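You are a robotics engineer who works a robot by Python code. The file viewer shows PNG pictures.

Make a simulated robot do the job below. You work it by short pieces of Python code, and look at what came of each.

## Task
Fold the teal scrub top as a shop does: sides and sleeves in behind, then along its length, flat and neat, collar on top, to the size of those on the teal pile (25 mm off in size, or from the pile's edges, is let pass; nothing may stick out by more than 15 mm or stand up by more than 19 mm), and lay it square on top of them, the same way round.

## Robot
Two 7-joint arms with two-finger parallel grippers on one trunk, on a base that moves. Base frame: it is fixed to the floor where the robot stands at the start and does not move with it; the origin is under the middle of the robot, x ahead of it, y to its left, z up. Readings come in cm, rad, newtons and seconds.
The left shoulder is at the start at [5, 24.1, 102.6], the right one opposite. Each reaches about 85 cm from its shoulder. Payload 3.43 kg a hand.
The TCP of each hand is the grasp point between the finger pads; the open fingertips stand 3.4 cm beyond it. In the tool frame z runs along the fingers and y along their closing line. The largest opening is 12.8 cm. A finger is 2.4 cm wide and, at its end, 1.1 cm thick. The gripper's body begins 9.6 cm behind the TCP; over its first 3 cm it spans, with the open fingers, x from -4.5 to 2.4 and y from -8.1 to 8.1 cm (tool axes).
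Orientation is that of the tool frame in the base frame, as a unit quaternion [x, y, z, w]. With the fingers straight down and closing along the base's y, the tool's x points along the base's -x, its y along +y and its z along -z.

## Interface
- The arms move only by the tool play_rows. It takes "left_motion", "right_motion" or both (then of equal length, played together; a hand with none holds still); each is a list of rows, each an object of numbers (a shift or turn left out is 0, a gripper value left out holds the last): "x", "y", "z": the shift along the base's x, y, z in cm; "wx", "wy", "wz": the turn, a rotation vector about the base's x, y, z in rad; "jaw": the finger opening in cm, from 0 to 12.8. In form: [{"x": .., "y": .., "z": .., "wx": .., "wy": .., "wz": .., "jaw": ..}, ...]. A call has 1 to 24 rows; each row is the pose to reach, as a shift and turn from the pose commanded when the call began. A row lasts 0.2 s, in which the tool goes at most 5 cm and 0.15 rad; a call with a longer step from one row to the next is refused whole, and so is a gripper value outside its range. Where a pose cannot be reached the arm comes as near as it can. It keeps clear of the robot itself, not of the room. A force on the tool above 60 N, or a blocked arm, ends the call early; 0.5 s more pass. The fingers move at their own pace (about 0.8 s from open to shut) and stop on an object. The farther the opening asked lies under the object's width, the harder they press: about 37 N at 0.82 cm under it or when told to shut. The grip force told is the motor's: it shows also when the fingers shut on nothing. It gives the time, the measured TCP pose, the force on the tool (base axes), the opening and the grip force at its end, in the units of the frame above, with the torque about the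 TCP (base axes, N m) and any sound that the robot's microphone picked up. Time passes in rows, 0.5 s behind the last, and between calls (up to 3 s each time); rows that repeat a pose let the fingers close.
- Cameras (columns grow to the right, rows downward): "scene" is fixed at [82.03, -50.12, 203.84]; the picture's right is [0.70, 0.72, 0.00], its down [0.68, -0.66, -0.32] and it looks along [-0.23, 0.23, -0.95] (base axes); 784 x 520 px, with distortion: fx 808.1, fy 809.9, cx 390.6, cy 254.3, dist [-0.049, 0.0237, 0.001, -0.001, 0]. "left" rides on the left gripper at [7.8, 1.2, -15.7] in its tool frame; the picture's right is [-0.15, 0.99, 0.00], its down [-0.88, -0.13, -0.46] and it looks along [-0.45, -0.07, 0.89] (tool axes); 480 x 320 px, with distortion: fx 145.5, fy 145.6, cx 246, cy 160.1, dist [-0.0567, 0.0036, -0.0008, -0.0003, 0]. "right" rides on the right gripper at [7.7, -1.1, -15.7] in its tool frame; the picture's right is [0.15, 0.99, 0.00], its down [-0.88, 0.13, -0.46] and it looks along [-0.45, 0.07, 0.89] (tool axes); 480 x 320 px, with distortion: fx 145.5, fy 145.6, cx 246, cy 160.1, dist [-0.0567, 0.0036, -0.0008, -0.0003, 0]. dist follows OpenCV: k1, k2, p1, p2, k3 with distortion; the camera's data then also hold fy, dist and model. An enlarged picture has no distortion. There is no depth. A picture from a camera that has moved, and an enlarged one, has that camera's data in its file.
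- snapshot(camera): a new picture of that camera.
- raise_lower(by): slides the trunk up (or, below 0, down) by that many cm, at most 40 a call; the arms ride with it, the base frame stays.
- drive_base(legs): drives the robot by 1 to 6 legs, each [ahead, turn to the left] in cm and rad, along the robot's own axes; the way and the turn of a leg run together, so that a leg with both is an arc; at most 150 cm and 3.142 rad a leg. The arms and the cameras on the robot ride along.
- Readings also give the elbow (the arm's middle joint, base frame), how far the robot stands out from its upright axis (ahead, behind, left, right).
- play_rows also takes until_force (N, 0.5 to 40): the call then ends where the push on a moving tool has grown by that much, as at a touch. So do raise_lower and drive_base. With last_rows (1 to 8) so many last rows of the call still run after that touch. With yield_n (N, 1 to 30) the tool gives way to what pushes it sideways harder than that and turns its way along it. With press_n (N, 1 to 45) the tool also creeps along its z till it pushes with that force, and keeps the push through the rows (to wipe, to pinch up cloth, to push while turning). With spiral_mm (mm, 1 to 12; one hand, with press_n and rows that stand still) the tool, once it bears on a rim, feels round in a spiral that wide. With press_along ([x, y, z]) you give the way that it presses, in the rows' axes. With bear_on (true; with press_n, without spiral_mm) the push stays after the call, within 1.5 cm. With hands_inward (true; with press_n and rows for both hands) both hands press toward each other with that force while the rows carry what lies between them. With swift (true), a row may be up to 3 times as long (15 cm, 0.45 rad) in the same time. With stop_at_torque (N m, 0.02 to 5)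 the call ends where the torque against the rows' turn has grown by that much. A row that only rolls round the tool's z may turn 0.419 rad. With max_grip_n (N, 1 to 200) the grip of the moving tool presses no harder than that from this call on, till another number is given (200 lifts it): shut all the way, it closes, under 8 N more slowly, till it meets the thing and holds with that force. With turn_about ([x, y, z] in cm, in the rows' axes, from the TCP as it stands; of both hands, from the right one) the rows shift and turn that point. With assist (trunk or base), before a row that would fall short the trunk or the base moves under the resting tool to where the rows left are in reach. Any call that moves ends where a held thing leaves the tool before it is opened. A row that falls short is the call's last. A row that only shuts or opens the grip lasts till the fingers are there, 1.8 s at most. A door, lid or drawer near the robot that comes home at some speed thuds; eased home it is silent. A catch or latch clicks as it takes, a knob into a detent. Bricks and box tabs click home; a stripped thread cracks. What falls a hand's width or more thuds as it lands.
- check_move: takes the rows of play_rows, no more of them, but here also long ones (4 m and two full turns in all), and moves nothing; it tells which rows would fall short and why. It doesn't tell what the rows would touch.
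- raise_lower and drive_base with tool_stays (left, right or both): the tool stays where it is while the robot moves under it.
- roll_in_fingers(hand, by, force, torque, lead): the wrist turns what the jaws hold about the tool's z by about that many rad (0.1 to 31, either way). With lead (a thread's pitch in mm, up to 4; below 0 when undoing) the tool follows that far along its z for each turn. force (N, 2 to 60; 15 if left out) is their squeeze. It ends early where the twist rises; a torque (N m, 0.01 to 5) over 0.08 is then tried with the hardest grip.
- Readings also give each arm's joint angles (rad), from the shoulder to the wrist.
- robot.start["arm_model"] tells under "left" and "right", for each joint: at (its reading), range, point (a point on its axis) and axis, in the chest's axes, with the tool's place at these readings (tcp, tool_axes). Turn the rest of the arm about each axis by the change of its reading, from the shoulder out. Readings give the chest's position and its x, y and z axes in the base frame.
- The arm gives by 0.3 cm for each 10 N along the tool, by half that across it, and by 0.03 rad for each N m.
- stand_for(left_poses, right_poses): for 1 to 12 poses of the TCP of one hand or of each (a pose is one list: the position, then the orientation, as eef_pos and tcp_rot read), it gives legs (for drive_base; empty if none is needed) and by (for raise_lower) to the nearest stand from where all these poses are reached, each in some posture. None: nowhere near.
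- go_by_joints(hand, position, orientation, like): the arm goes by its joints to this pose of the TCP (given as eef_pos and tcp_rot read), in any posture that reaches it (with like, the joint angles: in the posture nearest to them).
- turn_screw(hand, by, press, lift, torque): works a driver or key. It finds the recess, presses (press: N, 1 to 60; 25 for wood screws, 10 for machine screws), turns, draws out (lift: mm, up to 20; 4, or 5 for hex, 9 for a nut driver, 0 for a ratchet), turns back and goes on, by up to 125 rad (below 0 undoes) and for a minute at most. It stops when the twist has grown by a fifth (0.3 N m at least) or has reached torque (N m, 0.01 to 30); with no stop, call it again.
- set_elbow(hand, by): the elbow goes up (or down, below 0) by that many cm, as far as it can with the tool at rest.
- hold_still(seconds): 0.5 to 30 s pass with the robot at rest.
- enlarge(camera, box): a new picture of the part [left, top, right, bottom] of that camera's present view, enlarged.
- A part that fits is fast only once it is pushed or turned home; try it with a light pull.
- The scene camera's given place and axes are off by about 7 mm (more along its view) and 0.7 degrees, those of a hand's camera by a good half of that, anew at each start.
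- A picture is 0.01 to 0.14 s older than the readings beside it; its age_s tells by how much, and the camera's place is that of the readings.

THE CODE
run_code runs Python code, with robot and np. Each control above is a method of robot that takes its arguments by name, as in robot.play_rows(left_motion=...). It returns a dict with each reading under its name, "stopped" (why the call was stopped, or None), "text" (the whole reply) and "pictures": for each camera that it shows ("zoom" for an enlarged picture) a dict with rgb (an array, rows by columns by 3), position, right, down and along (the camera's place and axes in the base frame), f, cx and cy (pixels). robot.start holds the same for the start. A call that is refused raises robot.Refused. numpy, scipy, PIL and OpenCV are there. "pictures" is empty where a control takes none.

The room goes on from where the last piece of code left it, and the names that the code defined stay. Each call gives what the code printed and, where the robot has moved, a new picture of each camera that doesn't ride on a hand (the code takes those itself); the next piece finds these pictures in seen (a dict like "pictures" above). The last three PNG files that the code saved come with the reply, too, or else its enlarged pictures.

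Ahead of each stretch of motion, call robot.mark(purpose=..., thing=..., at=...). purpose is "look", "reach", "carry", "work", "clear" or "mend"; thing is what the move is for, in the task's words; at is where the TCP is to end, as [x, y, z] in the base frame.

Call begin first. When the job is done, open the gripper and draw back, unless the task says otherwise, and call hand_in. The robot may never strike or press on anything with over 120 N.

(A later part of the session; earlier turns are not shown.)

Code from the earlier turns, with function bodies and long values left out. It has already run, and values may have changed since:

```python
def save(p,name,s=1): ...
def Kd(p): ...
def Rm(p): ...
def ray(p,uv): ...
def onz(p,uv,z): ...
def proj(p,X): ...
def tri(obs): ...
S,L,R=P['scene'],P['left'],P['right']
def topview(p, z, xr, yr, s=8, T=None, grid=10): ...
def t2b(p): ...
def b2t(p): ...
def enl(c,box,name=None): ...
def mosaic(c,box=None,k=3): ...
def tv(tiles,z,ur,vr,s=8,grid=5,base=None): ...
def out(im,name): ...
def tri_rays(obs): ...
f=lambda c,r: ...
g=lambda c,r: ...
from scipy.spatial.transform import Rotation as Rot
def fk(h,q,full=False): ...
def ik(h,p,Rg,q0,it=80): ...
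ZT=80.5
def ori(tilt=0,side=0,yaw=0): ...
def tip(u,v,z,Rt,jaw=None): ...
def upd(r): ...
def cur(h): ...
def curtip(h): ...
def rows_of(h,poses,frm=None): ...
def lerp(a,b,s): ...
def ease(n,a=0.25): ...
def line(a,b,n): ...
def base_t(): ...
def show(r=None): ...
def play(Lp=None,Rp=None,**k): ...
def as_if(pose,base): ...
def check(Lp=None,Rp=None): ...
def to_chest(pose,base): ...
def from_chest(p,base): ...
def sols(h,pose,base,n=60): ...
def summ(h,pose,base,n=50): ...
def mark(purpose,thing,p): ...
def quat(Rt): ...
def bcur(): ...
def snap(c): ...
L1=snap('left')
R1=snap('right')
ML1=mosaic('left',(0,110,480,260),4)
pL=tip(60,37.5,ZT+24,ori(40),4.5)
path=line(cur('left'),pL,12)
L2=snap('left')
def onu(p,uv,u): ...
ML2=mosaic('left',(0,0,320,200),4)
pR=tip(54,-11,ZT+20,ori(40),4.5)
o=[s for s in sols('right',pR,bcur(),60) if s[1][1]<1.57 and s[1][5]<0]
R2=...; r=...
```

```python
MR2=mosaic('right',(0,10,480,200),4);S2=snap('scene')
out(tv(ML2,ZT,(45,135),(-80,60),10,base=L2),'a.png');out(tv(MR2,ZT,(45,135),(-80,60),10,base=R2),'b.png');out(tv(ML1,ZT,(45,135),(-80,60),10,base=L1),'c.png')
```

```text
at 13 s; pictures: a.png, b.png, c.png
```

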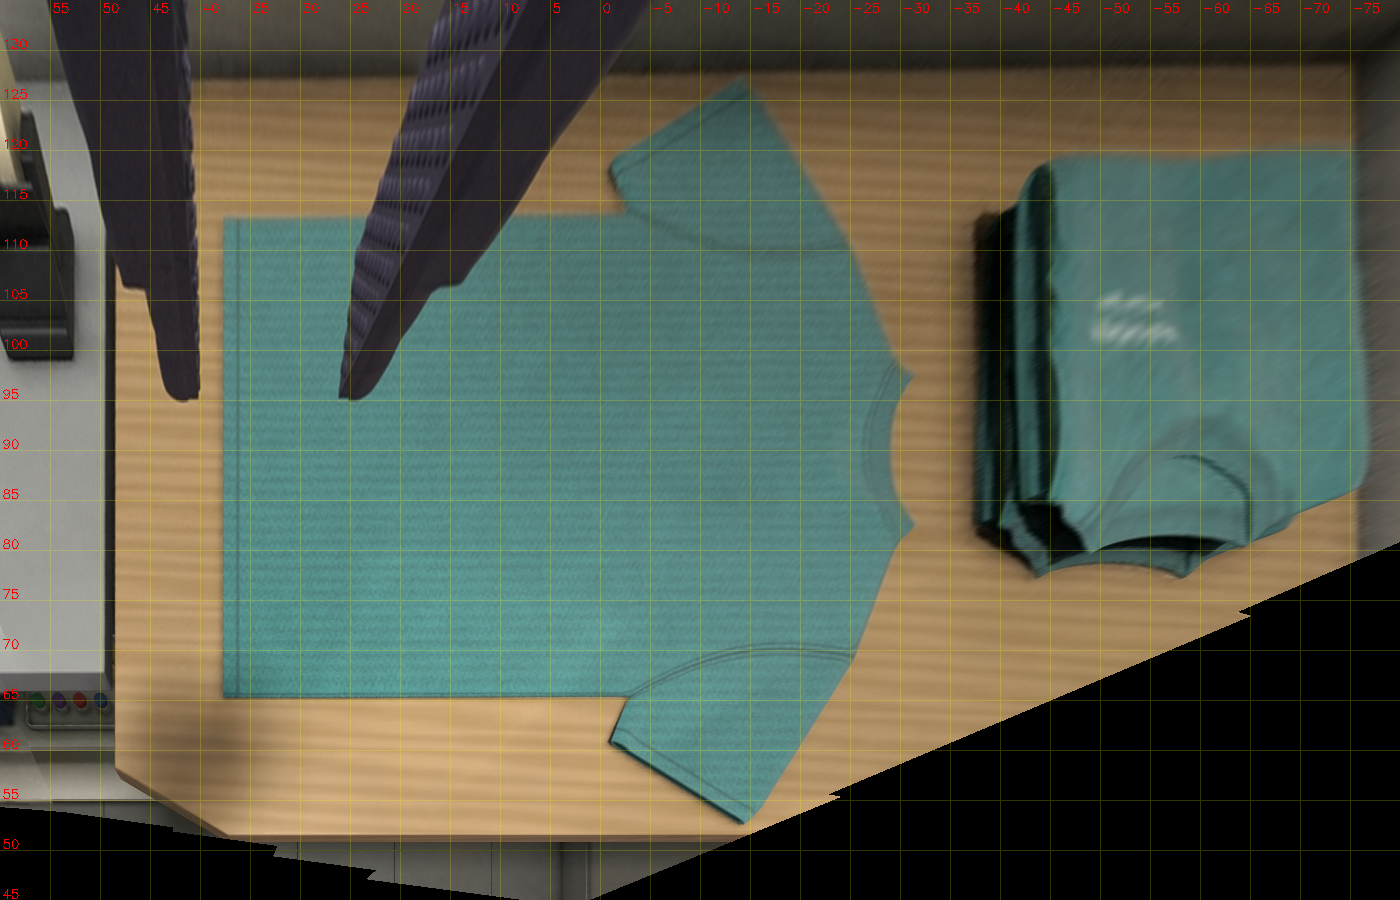

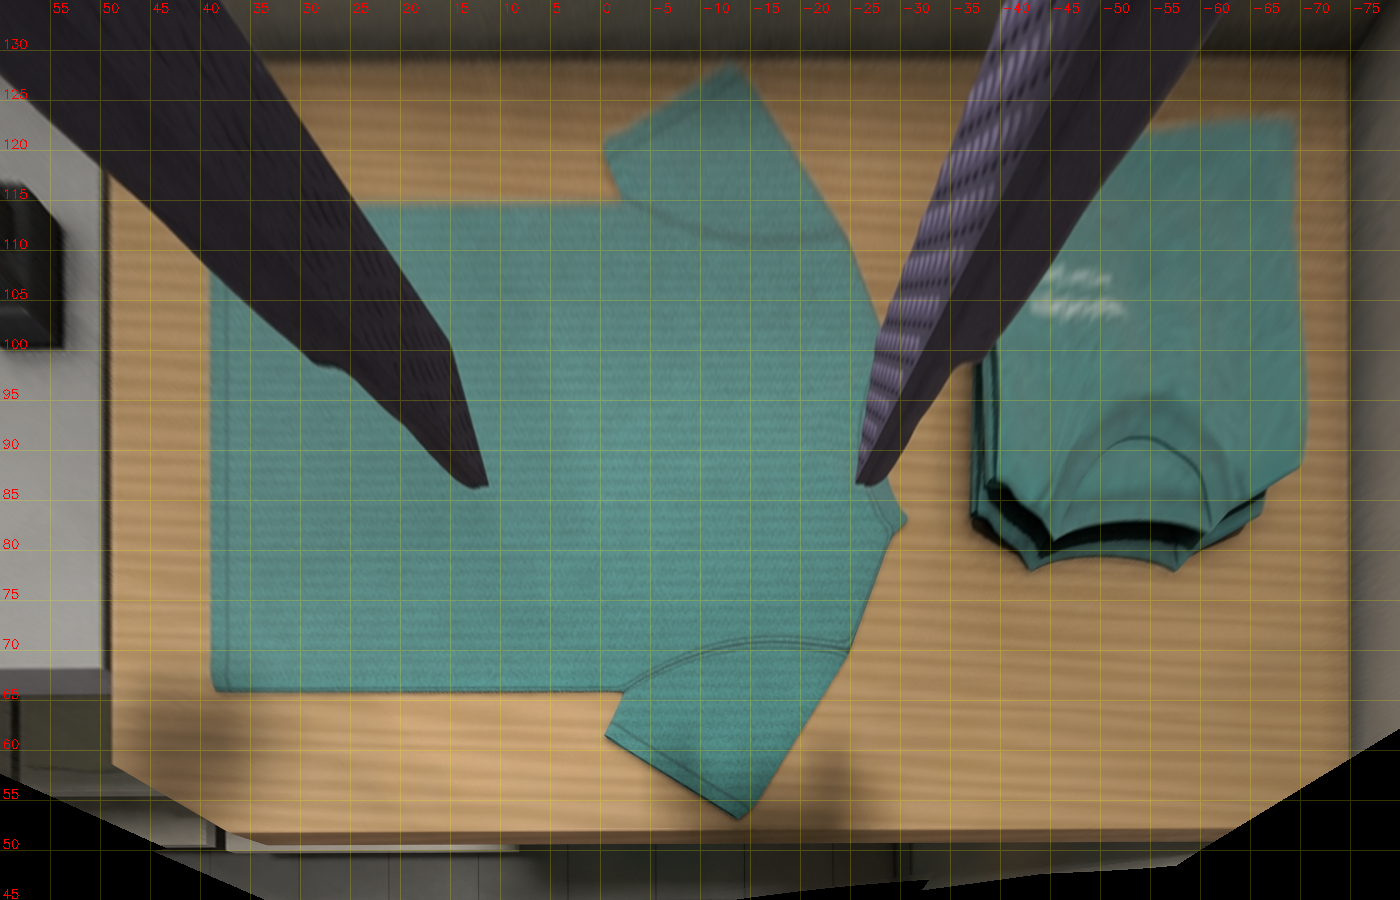

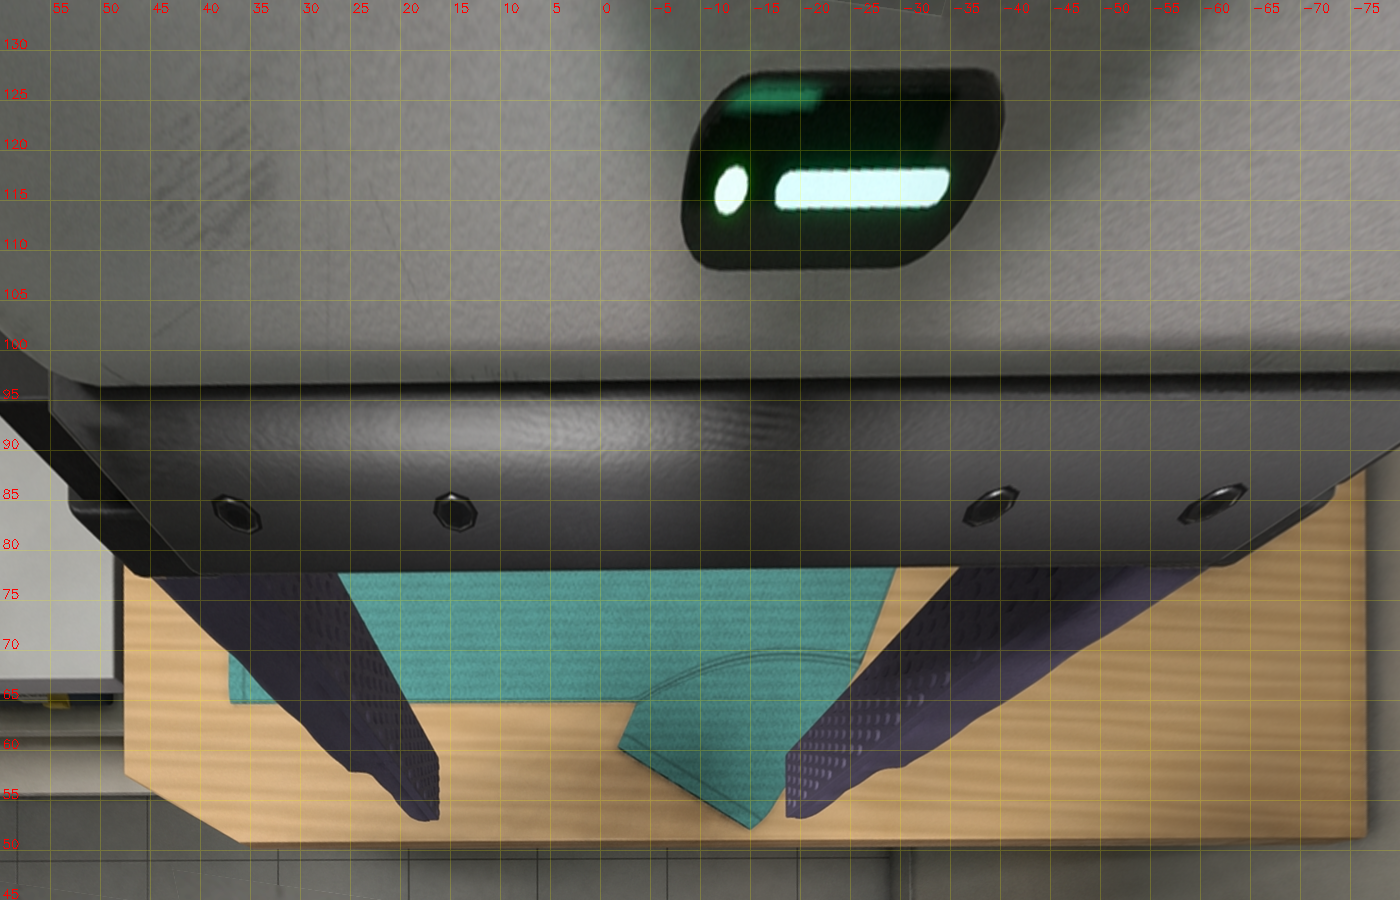

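```python
from scipy.optimize import least_squares
def obs_tv(cam,p,pts,z,top,left,s):
    o=[]
    for n,(c,r_) in pts.items():
        X=t2b([top-r_/s,left-c/s,z]);d=(X-np.array(p['position']))@Rm(p);o.append((cam,p,n,d/np.linalg.norm(d)))
    return o
def obs_px(cam,p,pts): return [(cam,p,n,ray(p,uv)[0]@Rm(p)) for n,uv in pts.items()]
OBS=[]
OBS+=obs_tv('left',L2,dict(hemN=(223,698),armN=(629,696),cuffN=(609,742),tipN=(744,824),shN=(856,655),colN=(914,525),colF=(914,376),hemF=(223,218),armF=(626,213),cuffF=(609,168),tipF=(746,80),TchA=(229,834),TchB=(116,768),TrR=(1356,63),
  Pc1=(1091,551),Pc2=(1249,545),Psh=(1364,487),Pfar=(1353,150),Pb1=(1038,577),Pb2=(1185,577),Pneck=(1190,455),PshL=(1054,505),PfarL=(1057,158),PbshL=(975,533),PbfarL=(977,216)),80.5,135,60,10)
OBS+=obs_tv('right',R2,dict(hemN=(213,692),armN=(623,692),cuffN=(605,736),tipN=(739,820),shN=(850,651),colN=(907,519),armF=(621,203),cuffF=(604,143),tipF=(731,63),TchA=(228,832),TchB=(112,764),TrR=(1347,55),
  Pc1=(1055,541),Pc2=(1206,534),Psh=(1303,465),Pfar=(1293,118),Pb1=(1031,571),Pb2=(1175,571),Pneck=(1141,437),PshL=(1000,482),PbshL=(972,525)),80.5,135,60,10)
OBS+=obs_tv('left',L1,dict(hemN=(230,703),armN=(636,702),cuffN=(618,747),tipN=(750,829),TchA=(240,843),TchB=(124,773),TfR=(1366,836)),80.5,135,60,10)
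OBS+=obs_tv('scene',S,dict(hemN=(221,462),armN=(729,464),cuffN=(704,521),tipN=(867,623),shN=(1006,418),colN=(1079,254),TchA=(232,633),TchB=(86,548)),79.5,105,60,12)
OBS+=obs_tv('left',L,dict(colN=(190,712),colF=(188,518),TrR=(770,101),Pc1=(396,748),Pc2=(600,736),Psh=(724,657),Pfar=(712,219),Pb1=(351,780),Pb2=(542,781),Pneck=(512,619),PshL=(333,678),PbshL=(273,724)),83,130,-15,14)
OBS+=obs_tv('right',R,dict(TrR=(790,102),Pc1=(391,747),Pc2=(589,740),Psh=(688,669),Pfar=(672,233),Pb1=(376,771),Pb2=(562,773),Pneck=(494,623)),83,130,-15,14)
OBS+=obs_px('right',R,dict(tipN=(760/3-.33,431/3-.33),cuffN=(819/3-.33,541/3-.33),armN=(790/3-.33,561/3-.33),TfR=(133/3-.33,88/3-.33)))
OBS+=obs_px('right',R1,dict(hemN=(755/2-.25,385/2-.25),TchA=(786/2-.25,336/2-.25),TchB=(807/2-.25,366/2-.25),TfR=(287/2-.25,267/2-.25)))
FIX={}
def bundle(OBS,zt=None,verbose=True):
    names=sorted({o[2] for o in OBS if o[2] not in FIX and sum(x[2]==o[2] for x in OBS)>=(2 if o[2][0]=='P' else 1)});ob=[o for o in OBS if o[2] in names or o[2] in FIX]
    X0={}
    for c,p,n,d in ob:
        if n not in X0 and n not in FIX:
            v=Rm(p)@d;o=np.array(p['position']);X0[n]=o+v*(81-o[2])/v[2]
    cams=['left','right','scene']
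    def res(x,det=False):
        e=[];X={n:x[19+3*i:22+3*i] for i,n in enumerate(names)};X.update(FIX)
        for c,p,n,d in ob:
            k=cams.index(c)*6;q=(X[n]-np.array(p['position']))@Rm(p)-x[k:k+3];q=Rot.from_rotvec(-x[k+3:k+6]).apply(q)
            dist=np.linalg.norm(q);e+=list((q/dist-d)*dist/(0.1+0.001*dist))
        if det: return X,np.array(e).reshape(-1,3)
        for i,c in enumerate(cams):
            s=1 if c=='scene' else 0.55
            e+=list(x[6*i:6*i+3]/(np.array([.5,.5,1.])*s))+list(x[6*i+3:6*i+6]/(0.009*s))
        for n in names:
            if n[0]!='P': e.append((X[n][2]-x[18]-(0 if n[0]=='T' else 0.3))/0.1)
        if zt is not None: e.append((x[18]-zt)/0.05)
        return np.array(e)
    x0=np.r_[np.zeros(18),80.5,np.concatenate([X0[n] for n in names])]
    s=least_squares(res,x0,loss='soft_l1');X,e=res(s.x,True)
    if verbose:
        print('table z',s.x[18].round(2),'rms',np.sqrt((e**2).sum(1).mean()).round(2))
        for i,c in enumerate(cams): print(c,s.x[6*i:6*i+3].round(2),np.degrees(s.x[6*i+3:6*i+6]).round(2))
        for n in names: print(n,b2t(X[n]).round(1),end=' | ')
        print([(o[0],o[2],round(float(np.linalg.norm(k)),1)) for o,k in zip(ob,e) if np.linalg.norm(k)>2])
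    return {c:s.x[6*i:6*i+6] for i,c in enumerate(cams)},{n:b2t(X[n]) for n in X},s.x[18]
CAL,PT,zt=bundle(OBS)
zf1=enl('scene',(250,160,400,260),'a.png');zf2=enl('scene',(600,60,750,160),'b.png')
```

```text
table z 80.17 rms 0.8
left [ 0.73  0.28 -0.83] [-0.03  0.29  0.09]
right [-0.28  0.02 -1.01] [ 0.12 -0.05 -0.04]
scene [-0.13 -0.04  0.79] [ 0.07 -0.95 -0.23]
Pb1 [ 77.7 -44.   80.4] | Pb2 [ 77.4 -58.5  80.5] | PbshL [ 82.2 -38.   80.3] | Pc1 [ 77.9 -44.3  82.3] | Pc2 [ 78.4 -58.9  82.4] | Pfar [112.4 -63.2  84.2] | Pneck [ 86.1 -51.3  83.2] | Psh [ 82.  -64.7  83.9] | PshL [ 81.  -37.7  83.7] | TchA [51.2 37.9 80.2] | TchB [58.2 49.7 80.2] | TfR [ 51.7 -76.5  80.2] | TrR [130.3 -76.5  80.2] | armF [114.8  -2.4  80.4] | armN [65.3 -2.6 80.5] | colF [ 97.9 -31.3  80.5] | colN [ 82.9 -31.4  80.5] | cuffF [119.9  -0.8  80.5] | cuffN [60.8 -0.8 80.4] | hemF [114.3  38.8  80.5] | hemN [65.3 38.7 80.5] | shN [ 69.5 -25.6  80.5] | tipF [127.6 -13.8  80.6] | tipN [ 52.4 -14.3  80.5] | [('right', 'cuffN', 2.3), ('right', 'hemN', 3.1), ('right', 'TfR', 2.7)]
at 13 s; pictures: a.png, b.png
```

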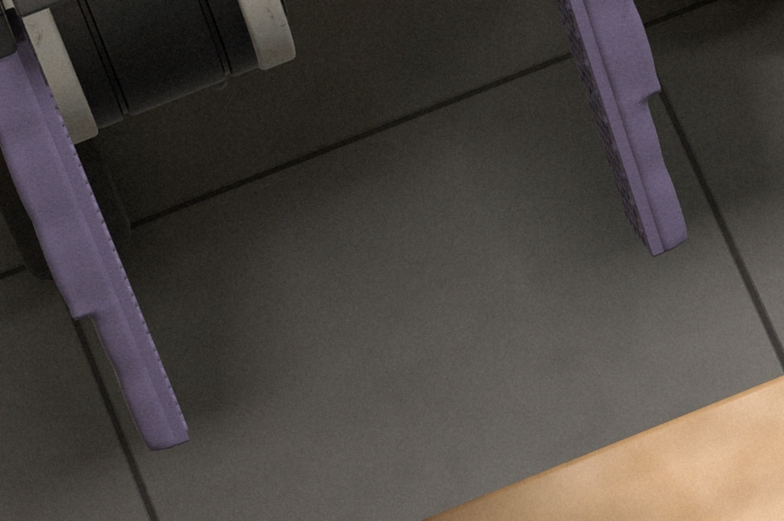

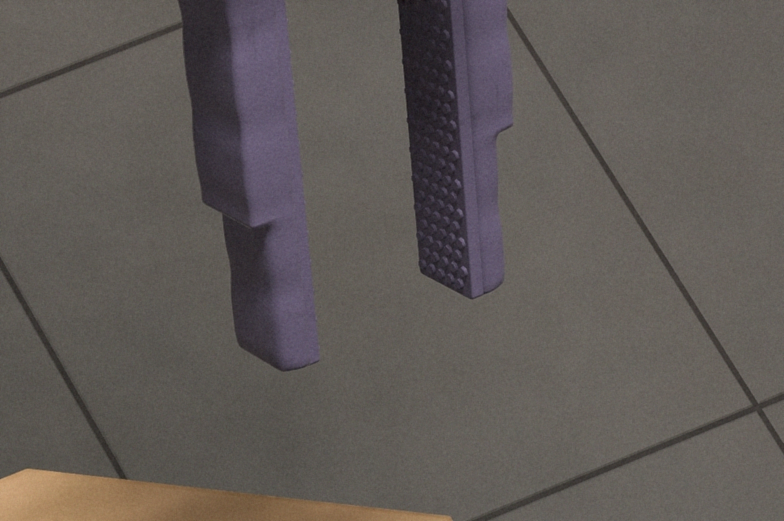

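```python
def toolpt(h,x,y,z=3.4):
    p,Rt,_=cur(h);return t2b(p+Rt@np.array([x,y,z]))
FIX.update(Fr1=toolpt('right',-1.15,-6.4),Fr2=toolpt('right',-1.15,6.4),Fl1=toolpt('left',-1.15,-2.2),Fl2=toolpt('left',-1.15,2.2),Fl3=toolpt('left',1.15,2.2),Fl4=toolpt('left',1.15,-2.2),Fr3=toolpt('right',1.15,-6.4),Fr4=toolpt('right',1.15,6.4))
OBS+=obs_px('scene',zf1,dict(Fr1=(188,440),Fr2=(654,255)))+obs_px('scene',zf2,dict(Fl1=(319,361),Fl2=(472,298),Fl3=(420,272)))
OBS+=obs_tv('left',L2,dict(Fl4=(339,398),Fl3=(200,398)),80.5,135,60,10)+obs_tv('right',R2,dict(Fr3=(856,483),Fr4=(488,486)),80.5,135,60,10)
CAL,PT,zt=bundle(OBS)
```

```text
table z 79.97 rms 0.86
left [ 0.59  0.45 -0.59] [-0.04  0.22  0.28]
right [-0.58 -0.14 -0.8 ] [ 0.04 -0.13  0.09]
scene [-0.01  0.21  0.57] [ 0.01 -1.03  0.06]
Pb1 [ 77.8 -44.4  80.2] | Pb2 [ 77.6 -58.8  80.3] | PbshL [ 82.4 -38.4  80.1] | Pc1 [ 78.  -44.7  82.1] | Pc2 [ 78.5 -59.2  82.2] | Pfar [112.6 -63.7  83.9] | Pneck [ 86.2 -51.7  82.9] | Psh [ 82.1 -65.1  83.7] | PshL [ 81.2 -38.1  83.5] | TchA [51.6 37.8 79.9] | TchB [58.6 49.6 80. ] | TfR [ 51.7 -76.8  80. ] | TrR [130.5 -77.   80. ] | armF [115.3  -2.8  80.3] | armN [65.6 -2.9 80.3] | colF [ 98.2 -31.7  80.3] | colN [ 83.1 -31.8  80.3] | cuffF [120.4  -1.2  80.3] | cuffN [61.1 -1.1 80.2] | hemF [115.2  38.5  80.3] | hemN [65.7 38.5 80.3] | shN [ 69.7 -25.9  80.3] | tipF [128.1 -14.2  80.4] | tipN [ 52.6 -14.6  80.3] | [('right', 'cuffN', 2.4), ('right', 'hemN', 3.4), ('right', 'TchA', 2.6), ('right', 'TfR', 2.8)]
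at 13 s; pictures: none, as the robot has not moved
```

```python
ZT=80.0
def fixcam(c,p):
    q=dict(p);x=CAL[c];Rc=Rm(p);q['position']=np.array(p['position'])+Rc@x[:3];Rn=Rc@Rot.from_rotvec(x[3:]).as_matrix()
    q['right'],q['down'],q['along']=Rn.T;return q
def view(c,z,ur,vr,s=10,k=4,grid=5,keep=None):
    """calibrated sharp top view from camera c"""
    b=fixcam(c,snap(c));W,H=(784,520) if c=='scene' else (480,320)
    A,B=np.meshgrid(np.linspace(*ur,25),np.linspace(*vr,25));uv=proj(b,t2b(np.c_[A.ravel(),B.ravel(),np.full(A.size,z)]))
    uv=uv[(uv[:,0]>-30)&(uv[:,0]<W+30)&(uv[:,1]>-30)&(uv[:,1]<H+30)]
    box=(max(0,uv[:,0].min()),max(0,uv[:,1].min()),min(W,uv[:,0].max()),min(H if c=='scene' else 250,uv[:,1].max()))
    T=[fixcam(c,t) for t in mosaic(c,box,k if c!='scene' else 2)]
    global LASTV;LASTV=(T,b)
    return tv(T,z,ur,vr,s,grid,base=b)
gL=tip(68.3,34.9,82.2,ori(40),4.0);gR=tip(56.5,-13.3,82.2,ori(40),4.0)
a=line(cur('left'),gL,10);b=line(cur('right'),gR,10)
b=[(p,Rt,max(4.0,12.8-2.2*(i+1))) for i,(p,Rt,j) in enumerate(b)]
check(a,b)
mark('reach','teal scrub top, near hem corner and sleeve',gR[0])
r=play(a,b);show(r)
enl('left',(160,80,340,200),'a.png');enl('right',(160,80,340,200),'b.png')
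out(view('scene',80.3,(45,95),(-45,55),12),'c.png')
```

```text
every row is in reach
stopped: None
left tip [68.21 34.86 82.17] dir [ 0.65 -0.   -0.76] jaw 4.11 grip 0.1 F [ 1.8  0.8 -0.7] elb [ 27.  46. 117.] q [ 1.64  0.84 -2.14  1.41  1.03 -0.53  1.02]
right tip [ 56.56 -13.27  82.22] dir [ 0.64 -0.   -0.77] jaw 3.99 grip 0.1 F [-1.5 -1.   0.2] elb [ 30. -41. 110.] q [ 1.32  0.64 -1.72  1.91  0.56 -1.25  1.52]
base [-0.06  0.02  0.34] chest z 116.76 t 15.1
at 15 s; pictures: scene, a.png, b.png, c.png
```

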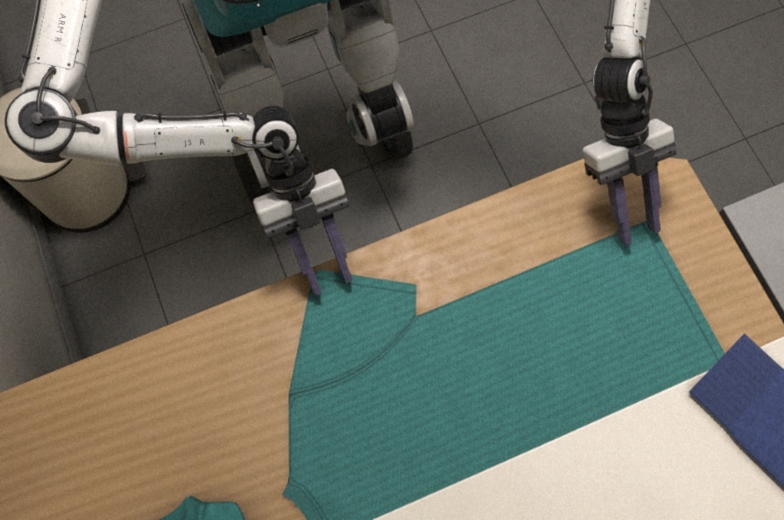

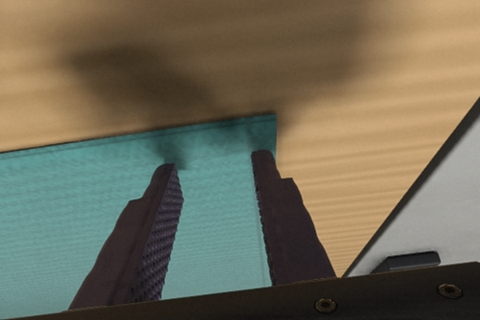

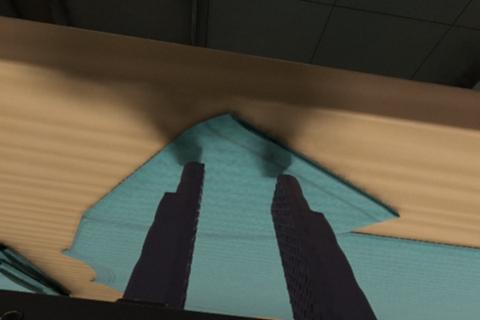

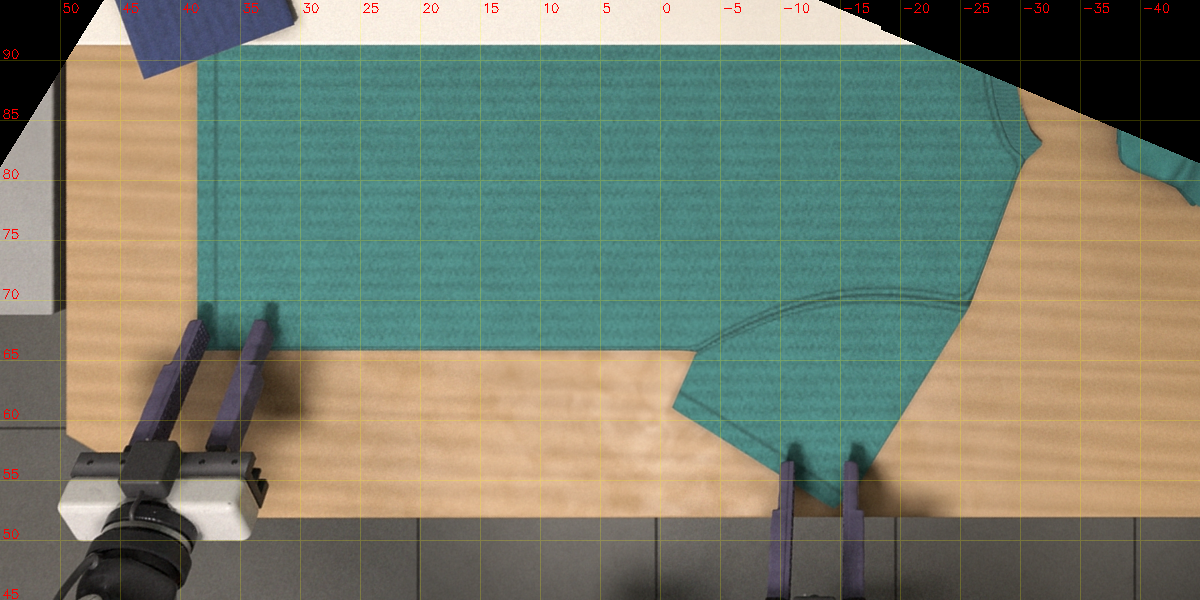

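```python
def pinch(hands,j0,n_wait=5,step=0.45,press=7,down=0.0):
    js=[j0]*n_wait+[float(round(x,2)) for x in np.arange(j0-step,0.3,-step)]+[0,0,0]
    rows=[dict(z=-down*min(1,(i+1)/2),jaw=j) for i,j in enumerate(js)]
    return upd(robot.play_rows(**{h+'_motion':rows for h in hands},press_n=press,press_along=[0,0,-1]))
mark('work','teal scrub top, pinch near side',gR[0])
r=pinch(['left','right'],4.0,down=0.6);print(r['text']);show(r)
enl('left',(180,90,320,183),'a.png');enl('right',(180,90,320,183),'b.png')
out(view('scene',80.3,(45,95),(-45,55),12),'c.png')
```

```text
clock: 20.7
left_eef_pos: [74.25, 8.5, 83.56]
left_tcp_rot: [0.175, 0.921, -0.067, 0.34]
left_force: [-0.6, -0.3, 7.9]
left_mean force: [1.32, -0.67, 6.63]
left_moment: [0.0, 0.43, -0.18]
left_grip_width: 0.3
left_finger_force: 36.7
left_joint angles: [1.592, 0.833, -2.124, 1.379, 1.005, -0.504, 1.026]
left_elbow: [41.9, 33.0, 116.2]
right_eef_pos: [45.97, -31.98, 83.62]
right_tcp_rot: [0.172, 0.923, -0.06, 0.338]
right_force: [0.4, 1.5, 5.4]
right_mean force: [-0.6, 0.42, 6.67]
right_moment: [-0.23, -0.1, -0.03]
right_grip_width: 0.29
right_finger_force: 37.1
right_joint angles: [1.285, 0.635, -1.728, 1.888, 0.522, -1.222, 1.524]
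right_elbow: [13.2, -49.0, 109.1]
left joints allow a turn about the tool's z of: [4.363, -2.269]
right joints allow a turn about the tool's z of: [2.618, -5.236]
trunk travel left (down, up): [-33.8, 6.3]
robot x, y, heading: [-0.05, 0.04, -0.364]
stands out: [69.0, 28.0, 53.0, 47.0]
chest position: [-0.13, 0.01, 116.76]
chest axes: [[0.9327, -0.3608, 0.0014], [0.3608, 0.9327, 0.0004], [-0.0015, 0.0002, 1.0]]
stopped: None
left tip [68.36 34.75 80.98] dir [ 0.65 -0.01 -0.76] jaw 0.3 grip 36.7 F [-0.5 -0.5  7.9] elb [ 27.  46. 116.] q [ 1.59  0.83 -2.12  1.38  1.   -0.5   1.03]
right tip [ 56.62 -13.17  81.02] dir [ 0.64  0.01 -0.76] jaw 0.29 grip 37.1 F [-0.2  1.5  5.4] elb [ 30. -41. 109.] q [ 1.28  0.64 -1.73  1.89  0.52 -1.22  1.52]
base [-0.06  0.02  0.34] chest z 116.76 t 20.7
at 21 s; pictures: scene, a.png, b.png, c.png
```

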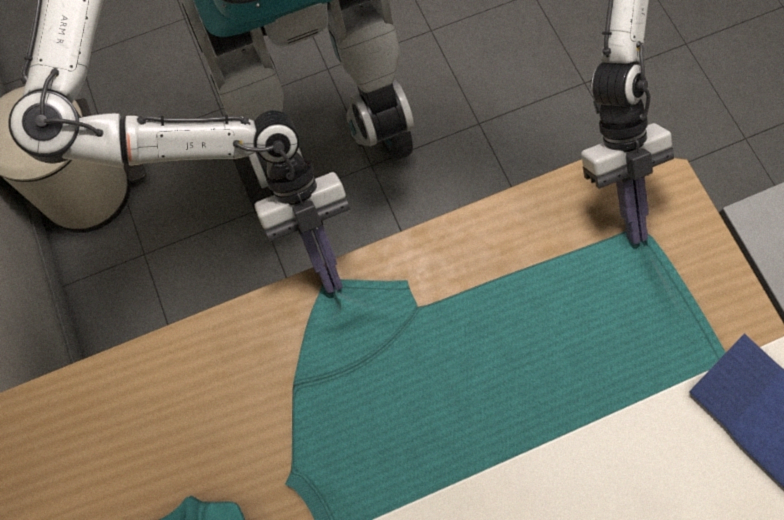

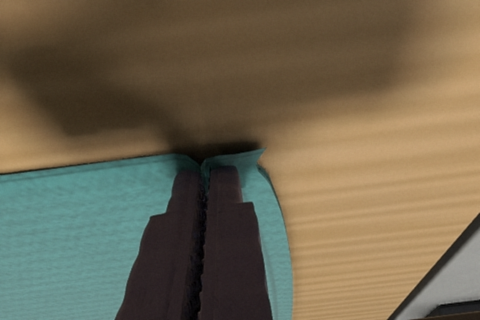

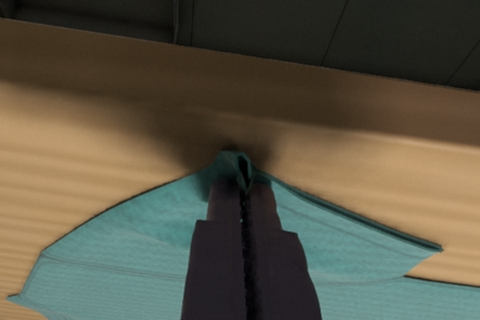

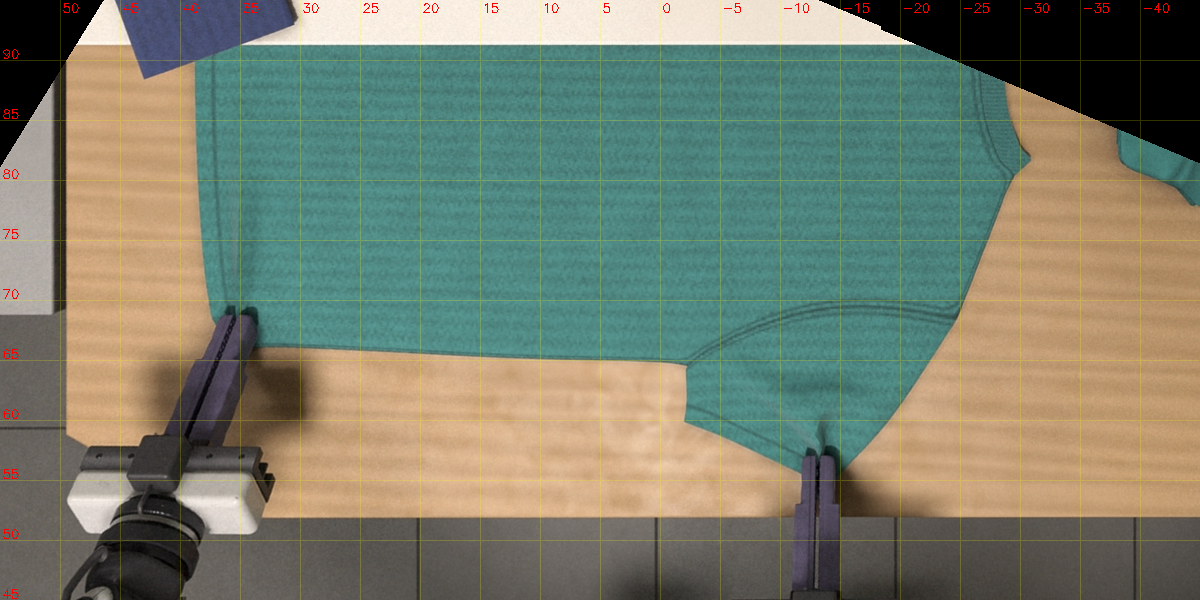

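```python
def spline(poses,n,a=0.25):
    """smooth path through poses, n rows"""
    from scipy.interpolate import CubicSpline,PchipInterpolator
    T=np.array([p[0]+3.4*p[1][:,2] for p in poses]);W=np.array([Rot.from_matrix(p[1]@poses[0][1].T).as_rotvec() for p in poses])
    k=np.arange(len(poses),dtype=float)
    J=[p[2] for p in poses]
    f=PchipInterpolator(k,np.c_[T,W]);o=[]
    for s in ease(n,a)*k[-1]:
        y=f(s);Rt=Rot.from_rotvec(y[3:]).as_matrix()@poses[0][1]
        j=None if J[-1] is None else float(np.interp(s,k,[x if x is not None else J[-1] for x in J]))
        o.append((y[:3]-3.4*Rt[:,2],Rt,j))
    return o
def nj(p): return (p[0],p[1],None)
a=spline([nj(cur('left')),tip(63,34.75,83.3,ori(35)),tip(55,34.75,84.3,ori(28)),tip(47.3,34.75,84.8,ori(20))],13)
b=spline([nj(cur('right')),tip(51.8,-13.2,84.5,ori(35)),tip(44.3,-13.2,87.3,ori(28)),tip(37.2,-13.2,89.4,ori(20))],13)
check(a,b)
mark('work','teal scrub top, pull to the front edge',b[-1][0])
r=play(a,b);show(r)
save(snap('left'),'a.png',2);save(snap('right'),'b.png',2)
out(view('scene',80.3,(30,95),(-45,55),12),'c.png')
```

```text
every row is in reach
stopped: None
left tip [47.22 34.9  84.22] dir [ 0.33  0.01 -0.94] jaw 0.29 grip 37.4 F [ 2.7 -0.9 -1.4] elb [ 16.  53. 119.] q [ 1.84  1.25 -2.12  2.03  1.25 -1.04  0.87]
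right tip [ 37.2  -13.25  88.99] dir [ 0.34 -0.   -0.94] jaw 0.29 grip 36.8 F [ 0.6  1.4 -0.2] elb [ 29. -43. 114.] q [ 1.45  0.73 -1.55  2.41  1.13 -1.64  1.66]
base [-0.06  0.02  0.34] chest z 116.63 t 23.8
at 24 s; pictures: scene, a.png, b.png, c.png
```

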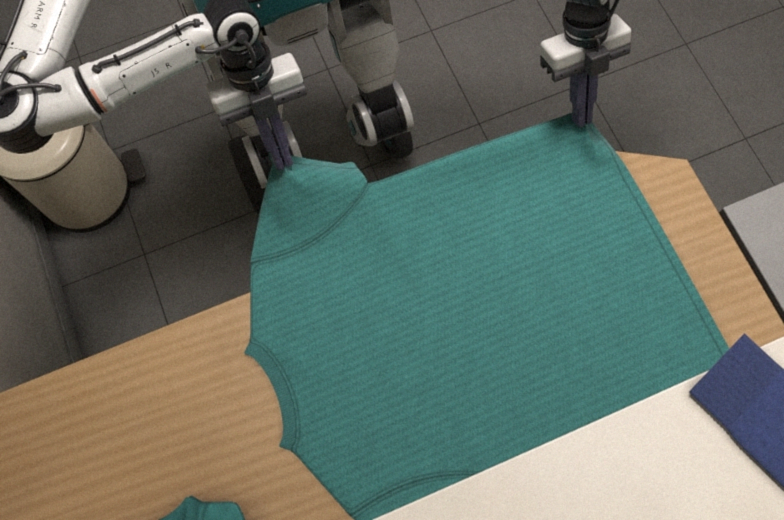

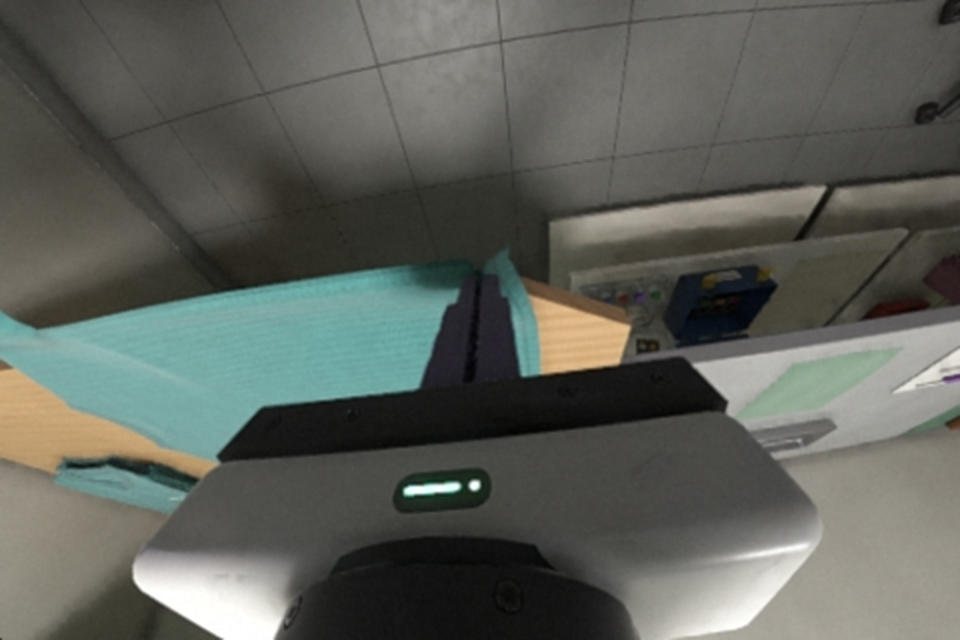

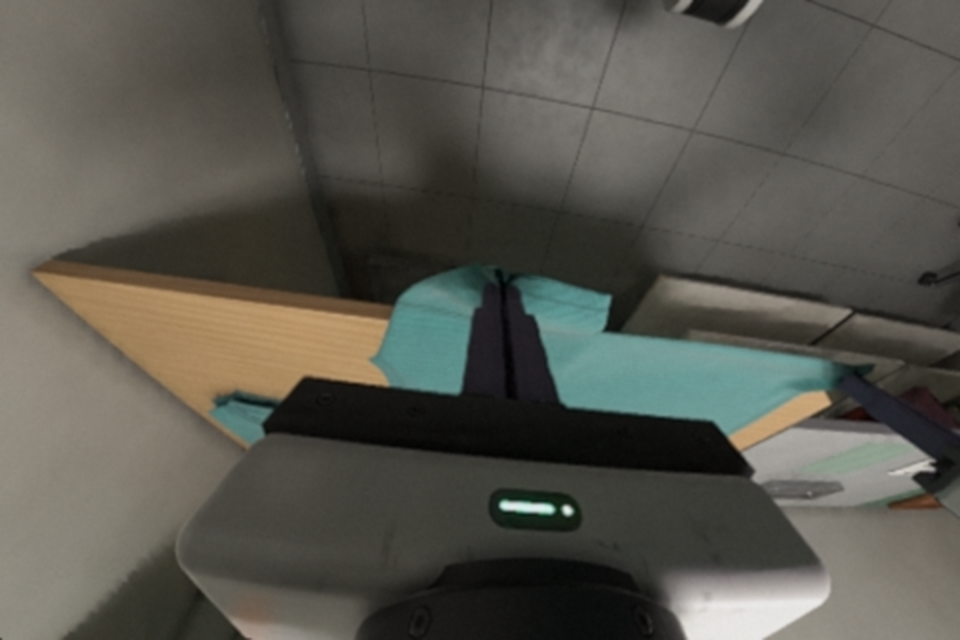

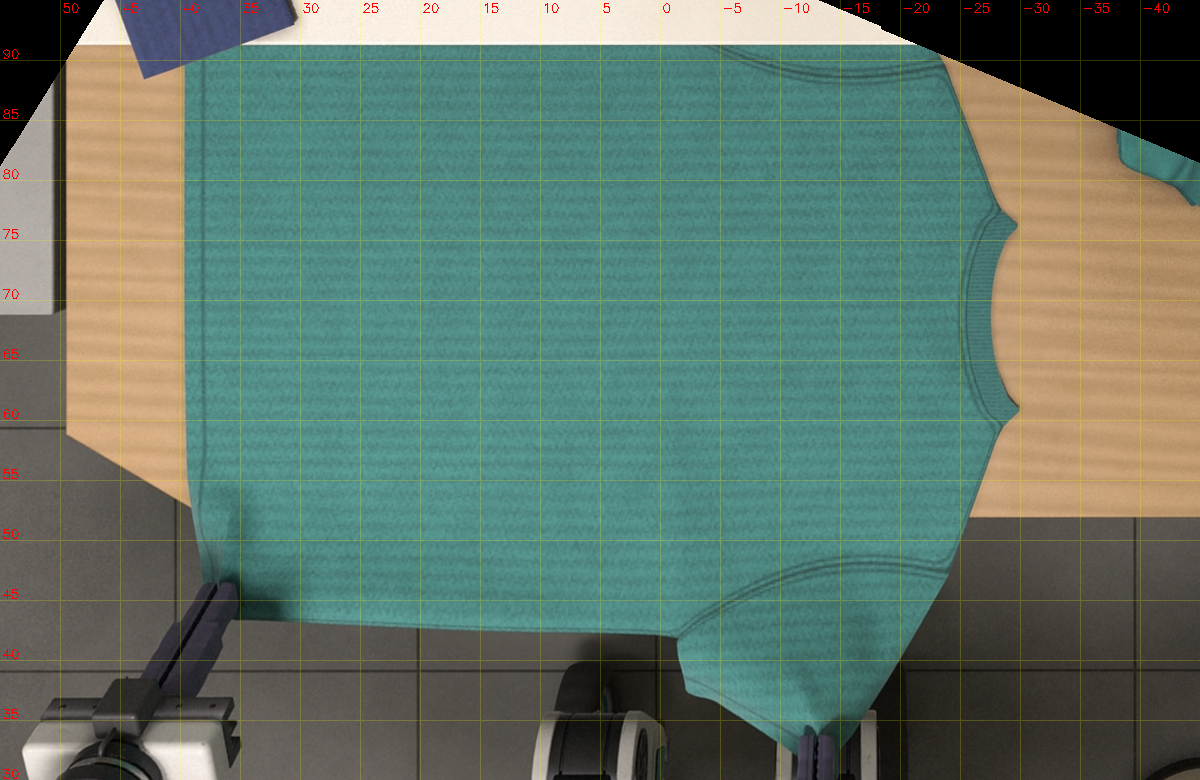

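```python
def arc(uf,v,r,ang,tilt,z0=80.3): 
    a=np.radians(ang);return tip(uf-r*np.cos(a),v,z0+r*np.sin(a),ori(tilt))
UF=55.4
A1=[nj(cur('left')),arc(UF,34.9,8.9,50,12),arc(UF,34.9,8.7,78,2),arc(UF,34.9,8.5,105,-8)]
B1_=[nj(cur('right')),arc(UF,-13.2,19.9,50,12),arc(UF,-13.2,19.6,78,2),arc(UF,-13.2,19.0,105,-8)]
A2=[arc(UF,34.9,8.2,135,-22),arc(UF,34.9,8.6,160,-35)];B2=[arc(UF,-13.2,18,140,-22),arc(UF,-13.2,19.5,171,-35)]
for ub in (33,35):
    bs=[(ub/3,0,0,0),(ub*2/3,0,0,0),(ub,0,0,0)]
    check(A1[1:]+[as_if(A1[-1],b) for b in bs]+[as_if(p,bs[-1]) for p in A2],B1_[1:]+[as_if(B1_[-1],b) for b in bs]+[as_if(p,bs[-1]) for p in B2])
```

```text
every row is in reach
every row is in reach
at 24 s; pictures: scene
```

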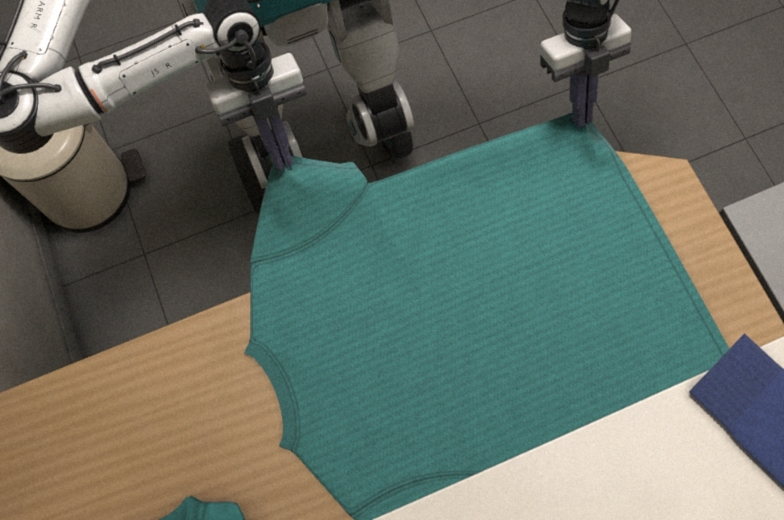

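```python
A1[-1]=arc(UF,34.9,8.5,103,-4);B1_[-1]=arc(UF,-13.2,19.0,103,0);B1_[-2]=arc(UF,-13.2,19.6,78,6)
a=spline(A1,12);b=spline(B1_,12)
mark('work','teal scrub top, fold near side',b[-1][0])
r=play(a,b);show(r)
out(view('scene',80.3,(30,95),(-45,55),12),'a.png')
if not r['stopped']:
    r=upd(robot.drive_base(legs=[[33.0,0.0]],tool_stays='both'));show(r);print(r['stands out'])
save(snap('right'),'b.png',2)
out(view('scene',80.3,(30,95),(-45,55),12),'c.png')
```

```text
stopped: None
left tip [57.25 34.87 88.59] dir [-0.06  0.   -1.  ] jaw 0.29 grip 37.4 F [-0.8 -0.2  0.4] elb [ 30.  42. 121.] q [ 1.76  0.67 -2.    1.03  1.88 -1.44  0.31]
right tip [ 59.55 -13.23  98.86] dir [ 0.01 -0.   -1.  ] jaw 0.29 grip 36.8 F [-2.   0.7 -0.8] elb [ 35. -30. 120.] q [ 1.67  0.26 -1.41  0.94  1.53 -1.77  0.68]
base [-0.06  0.02  0.34] chest z 116.64 t 27.3
stopped: None
left tip [56.64 34.94 88.6 ] dir [-0.07 -0.   -1.  ] jaw 0.29 grip 37.1 F [1.2 0.3 0.3] elb [ 36.  55. 115.] q [ 1.99  1.68 -2.03  2.47  1.57 -1.63  0.81]
right tip [ 59.05 -13.12  98.8 ] dir [ 0.   -0.01 -1.  ] jaw 0.29 grip 37.1 F [-0.4  0.4 -0.5] elb [ 63. -42. 119.] q [ 1.65  0.69 -1.25  2.4   1.89 -1.78  1.76]
base [32.5   0.11  0.06] chest z 116.67 t 34.6
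[37.0, 28.0, 62.0, 49.0]
at 35 s; pictures: scene, a.png, b.png, c.png
```

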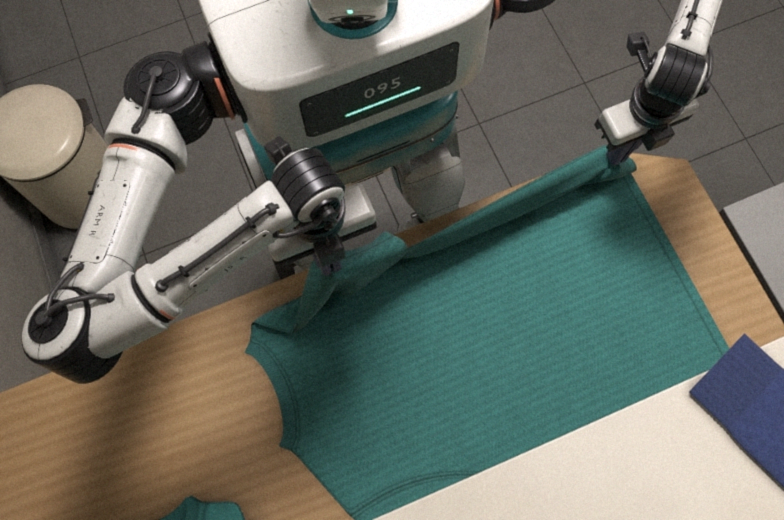

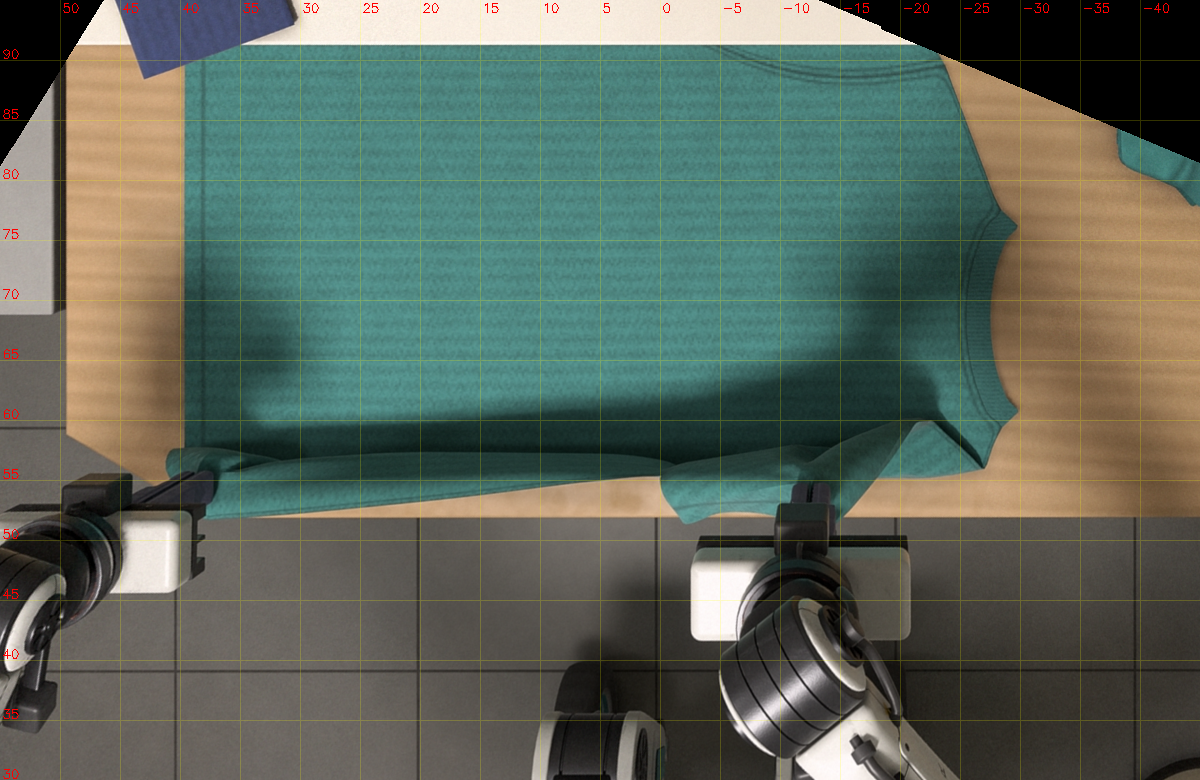

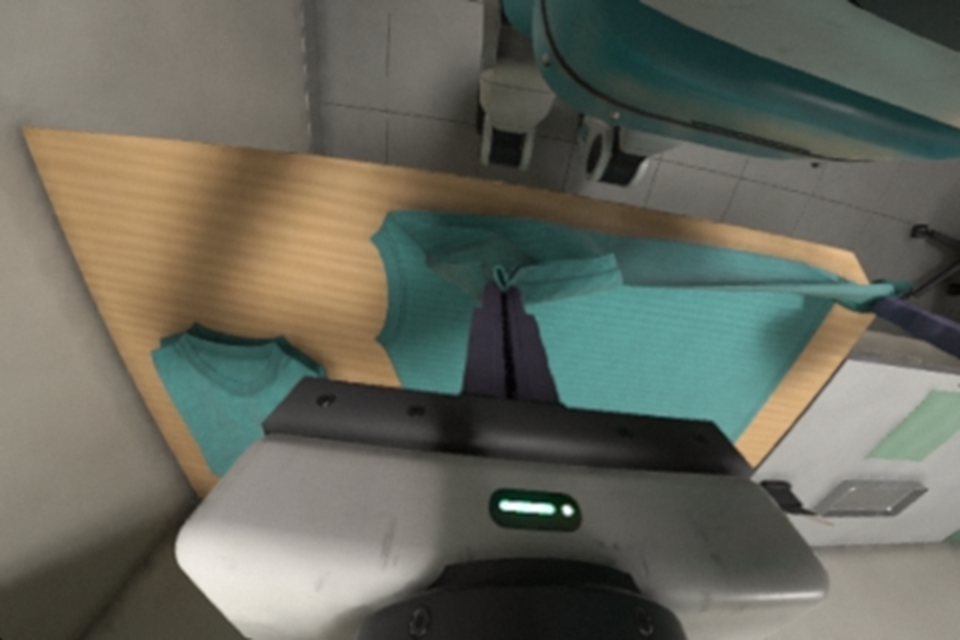

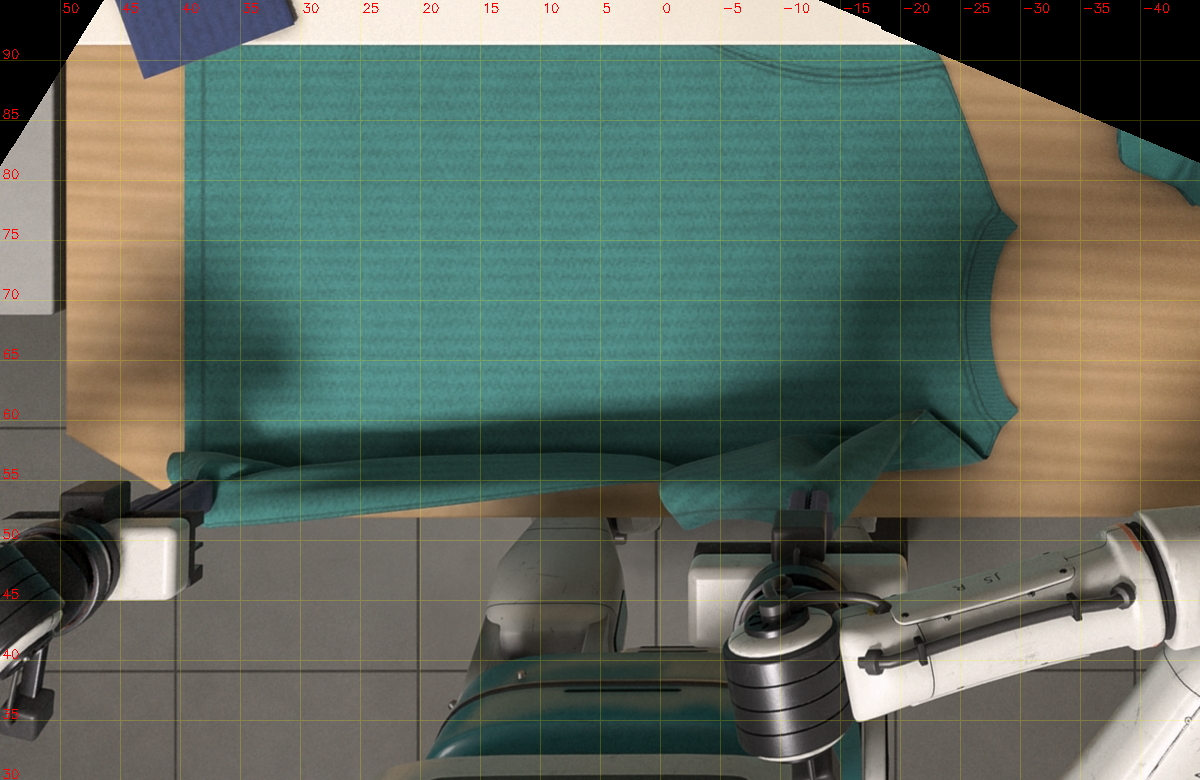

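```python
A2=[nj(cur('left')),tip(59.5,34.9,87.2,ori(-15)),tip(62,34.9,85.0,ori(-28)),tip(63.8,34.9,82.8,ori(-40))]
B2=[nj(cur('right')),tip(65,-13.2,95.0,ori(-13)),tip(70.8,-13.2,89.3,ori(-25)),tip(74.8,-13.2,83.2,ori(-36))]
a=spline(A2,12);b=spline(B2,12)
c=check(a,b)
if 'every row' in c['text']:
    mark('work','teal scrub top, fold near side',b[-1][0])
    r=play(a,b);show(r)
    save(snap('left'),'a.png',2);save(snap('right'),'b.png',2)
    out(view('scene',80.6,(45,95),(-45,55),12),'c.png')
```

```text
every row is in reach
stopped: None
left tip [63.76 34.88 82.8 ] dir [-0.64  0.   -0.77] jaw 0.29 grip 37.0 F [-0.3  0.1  0.2] elb [ 58.  48. 117.] q [ 1.65  0.91 -2.12  1.52  2.01 -1.69  0.51]
right tip [ 74.74 -13.19  83.19] dir [-0.59  0.   -0.81] jaw 0.29 grip 37.2 F [-1.6  1.  -1.3] elb [ 67. -31. 110.] q [ 1.34  0.3  -1.55  0.99  1.83 -1.89  0.75]
base [32.5   0.11  0.06] chest z 116.74 t 37.8
at 38 s; pictures: scene, a.png, b.png, c.png
```

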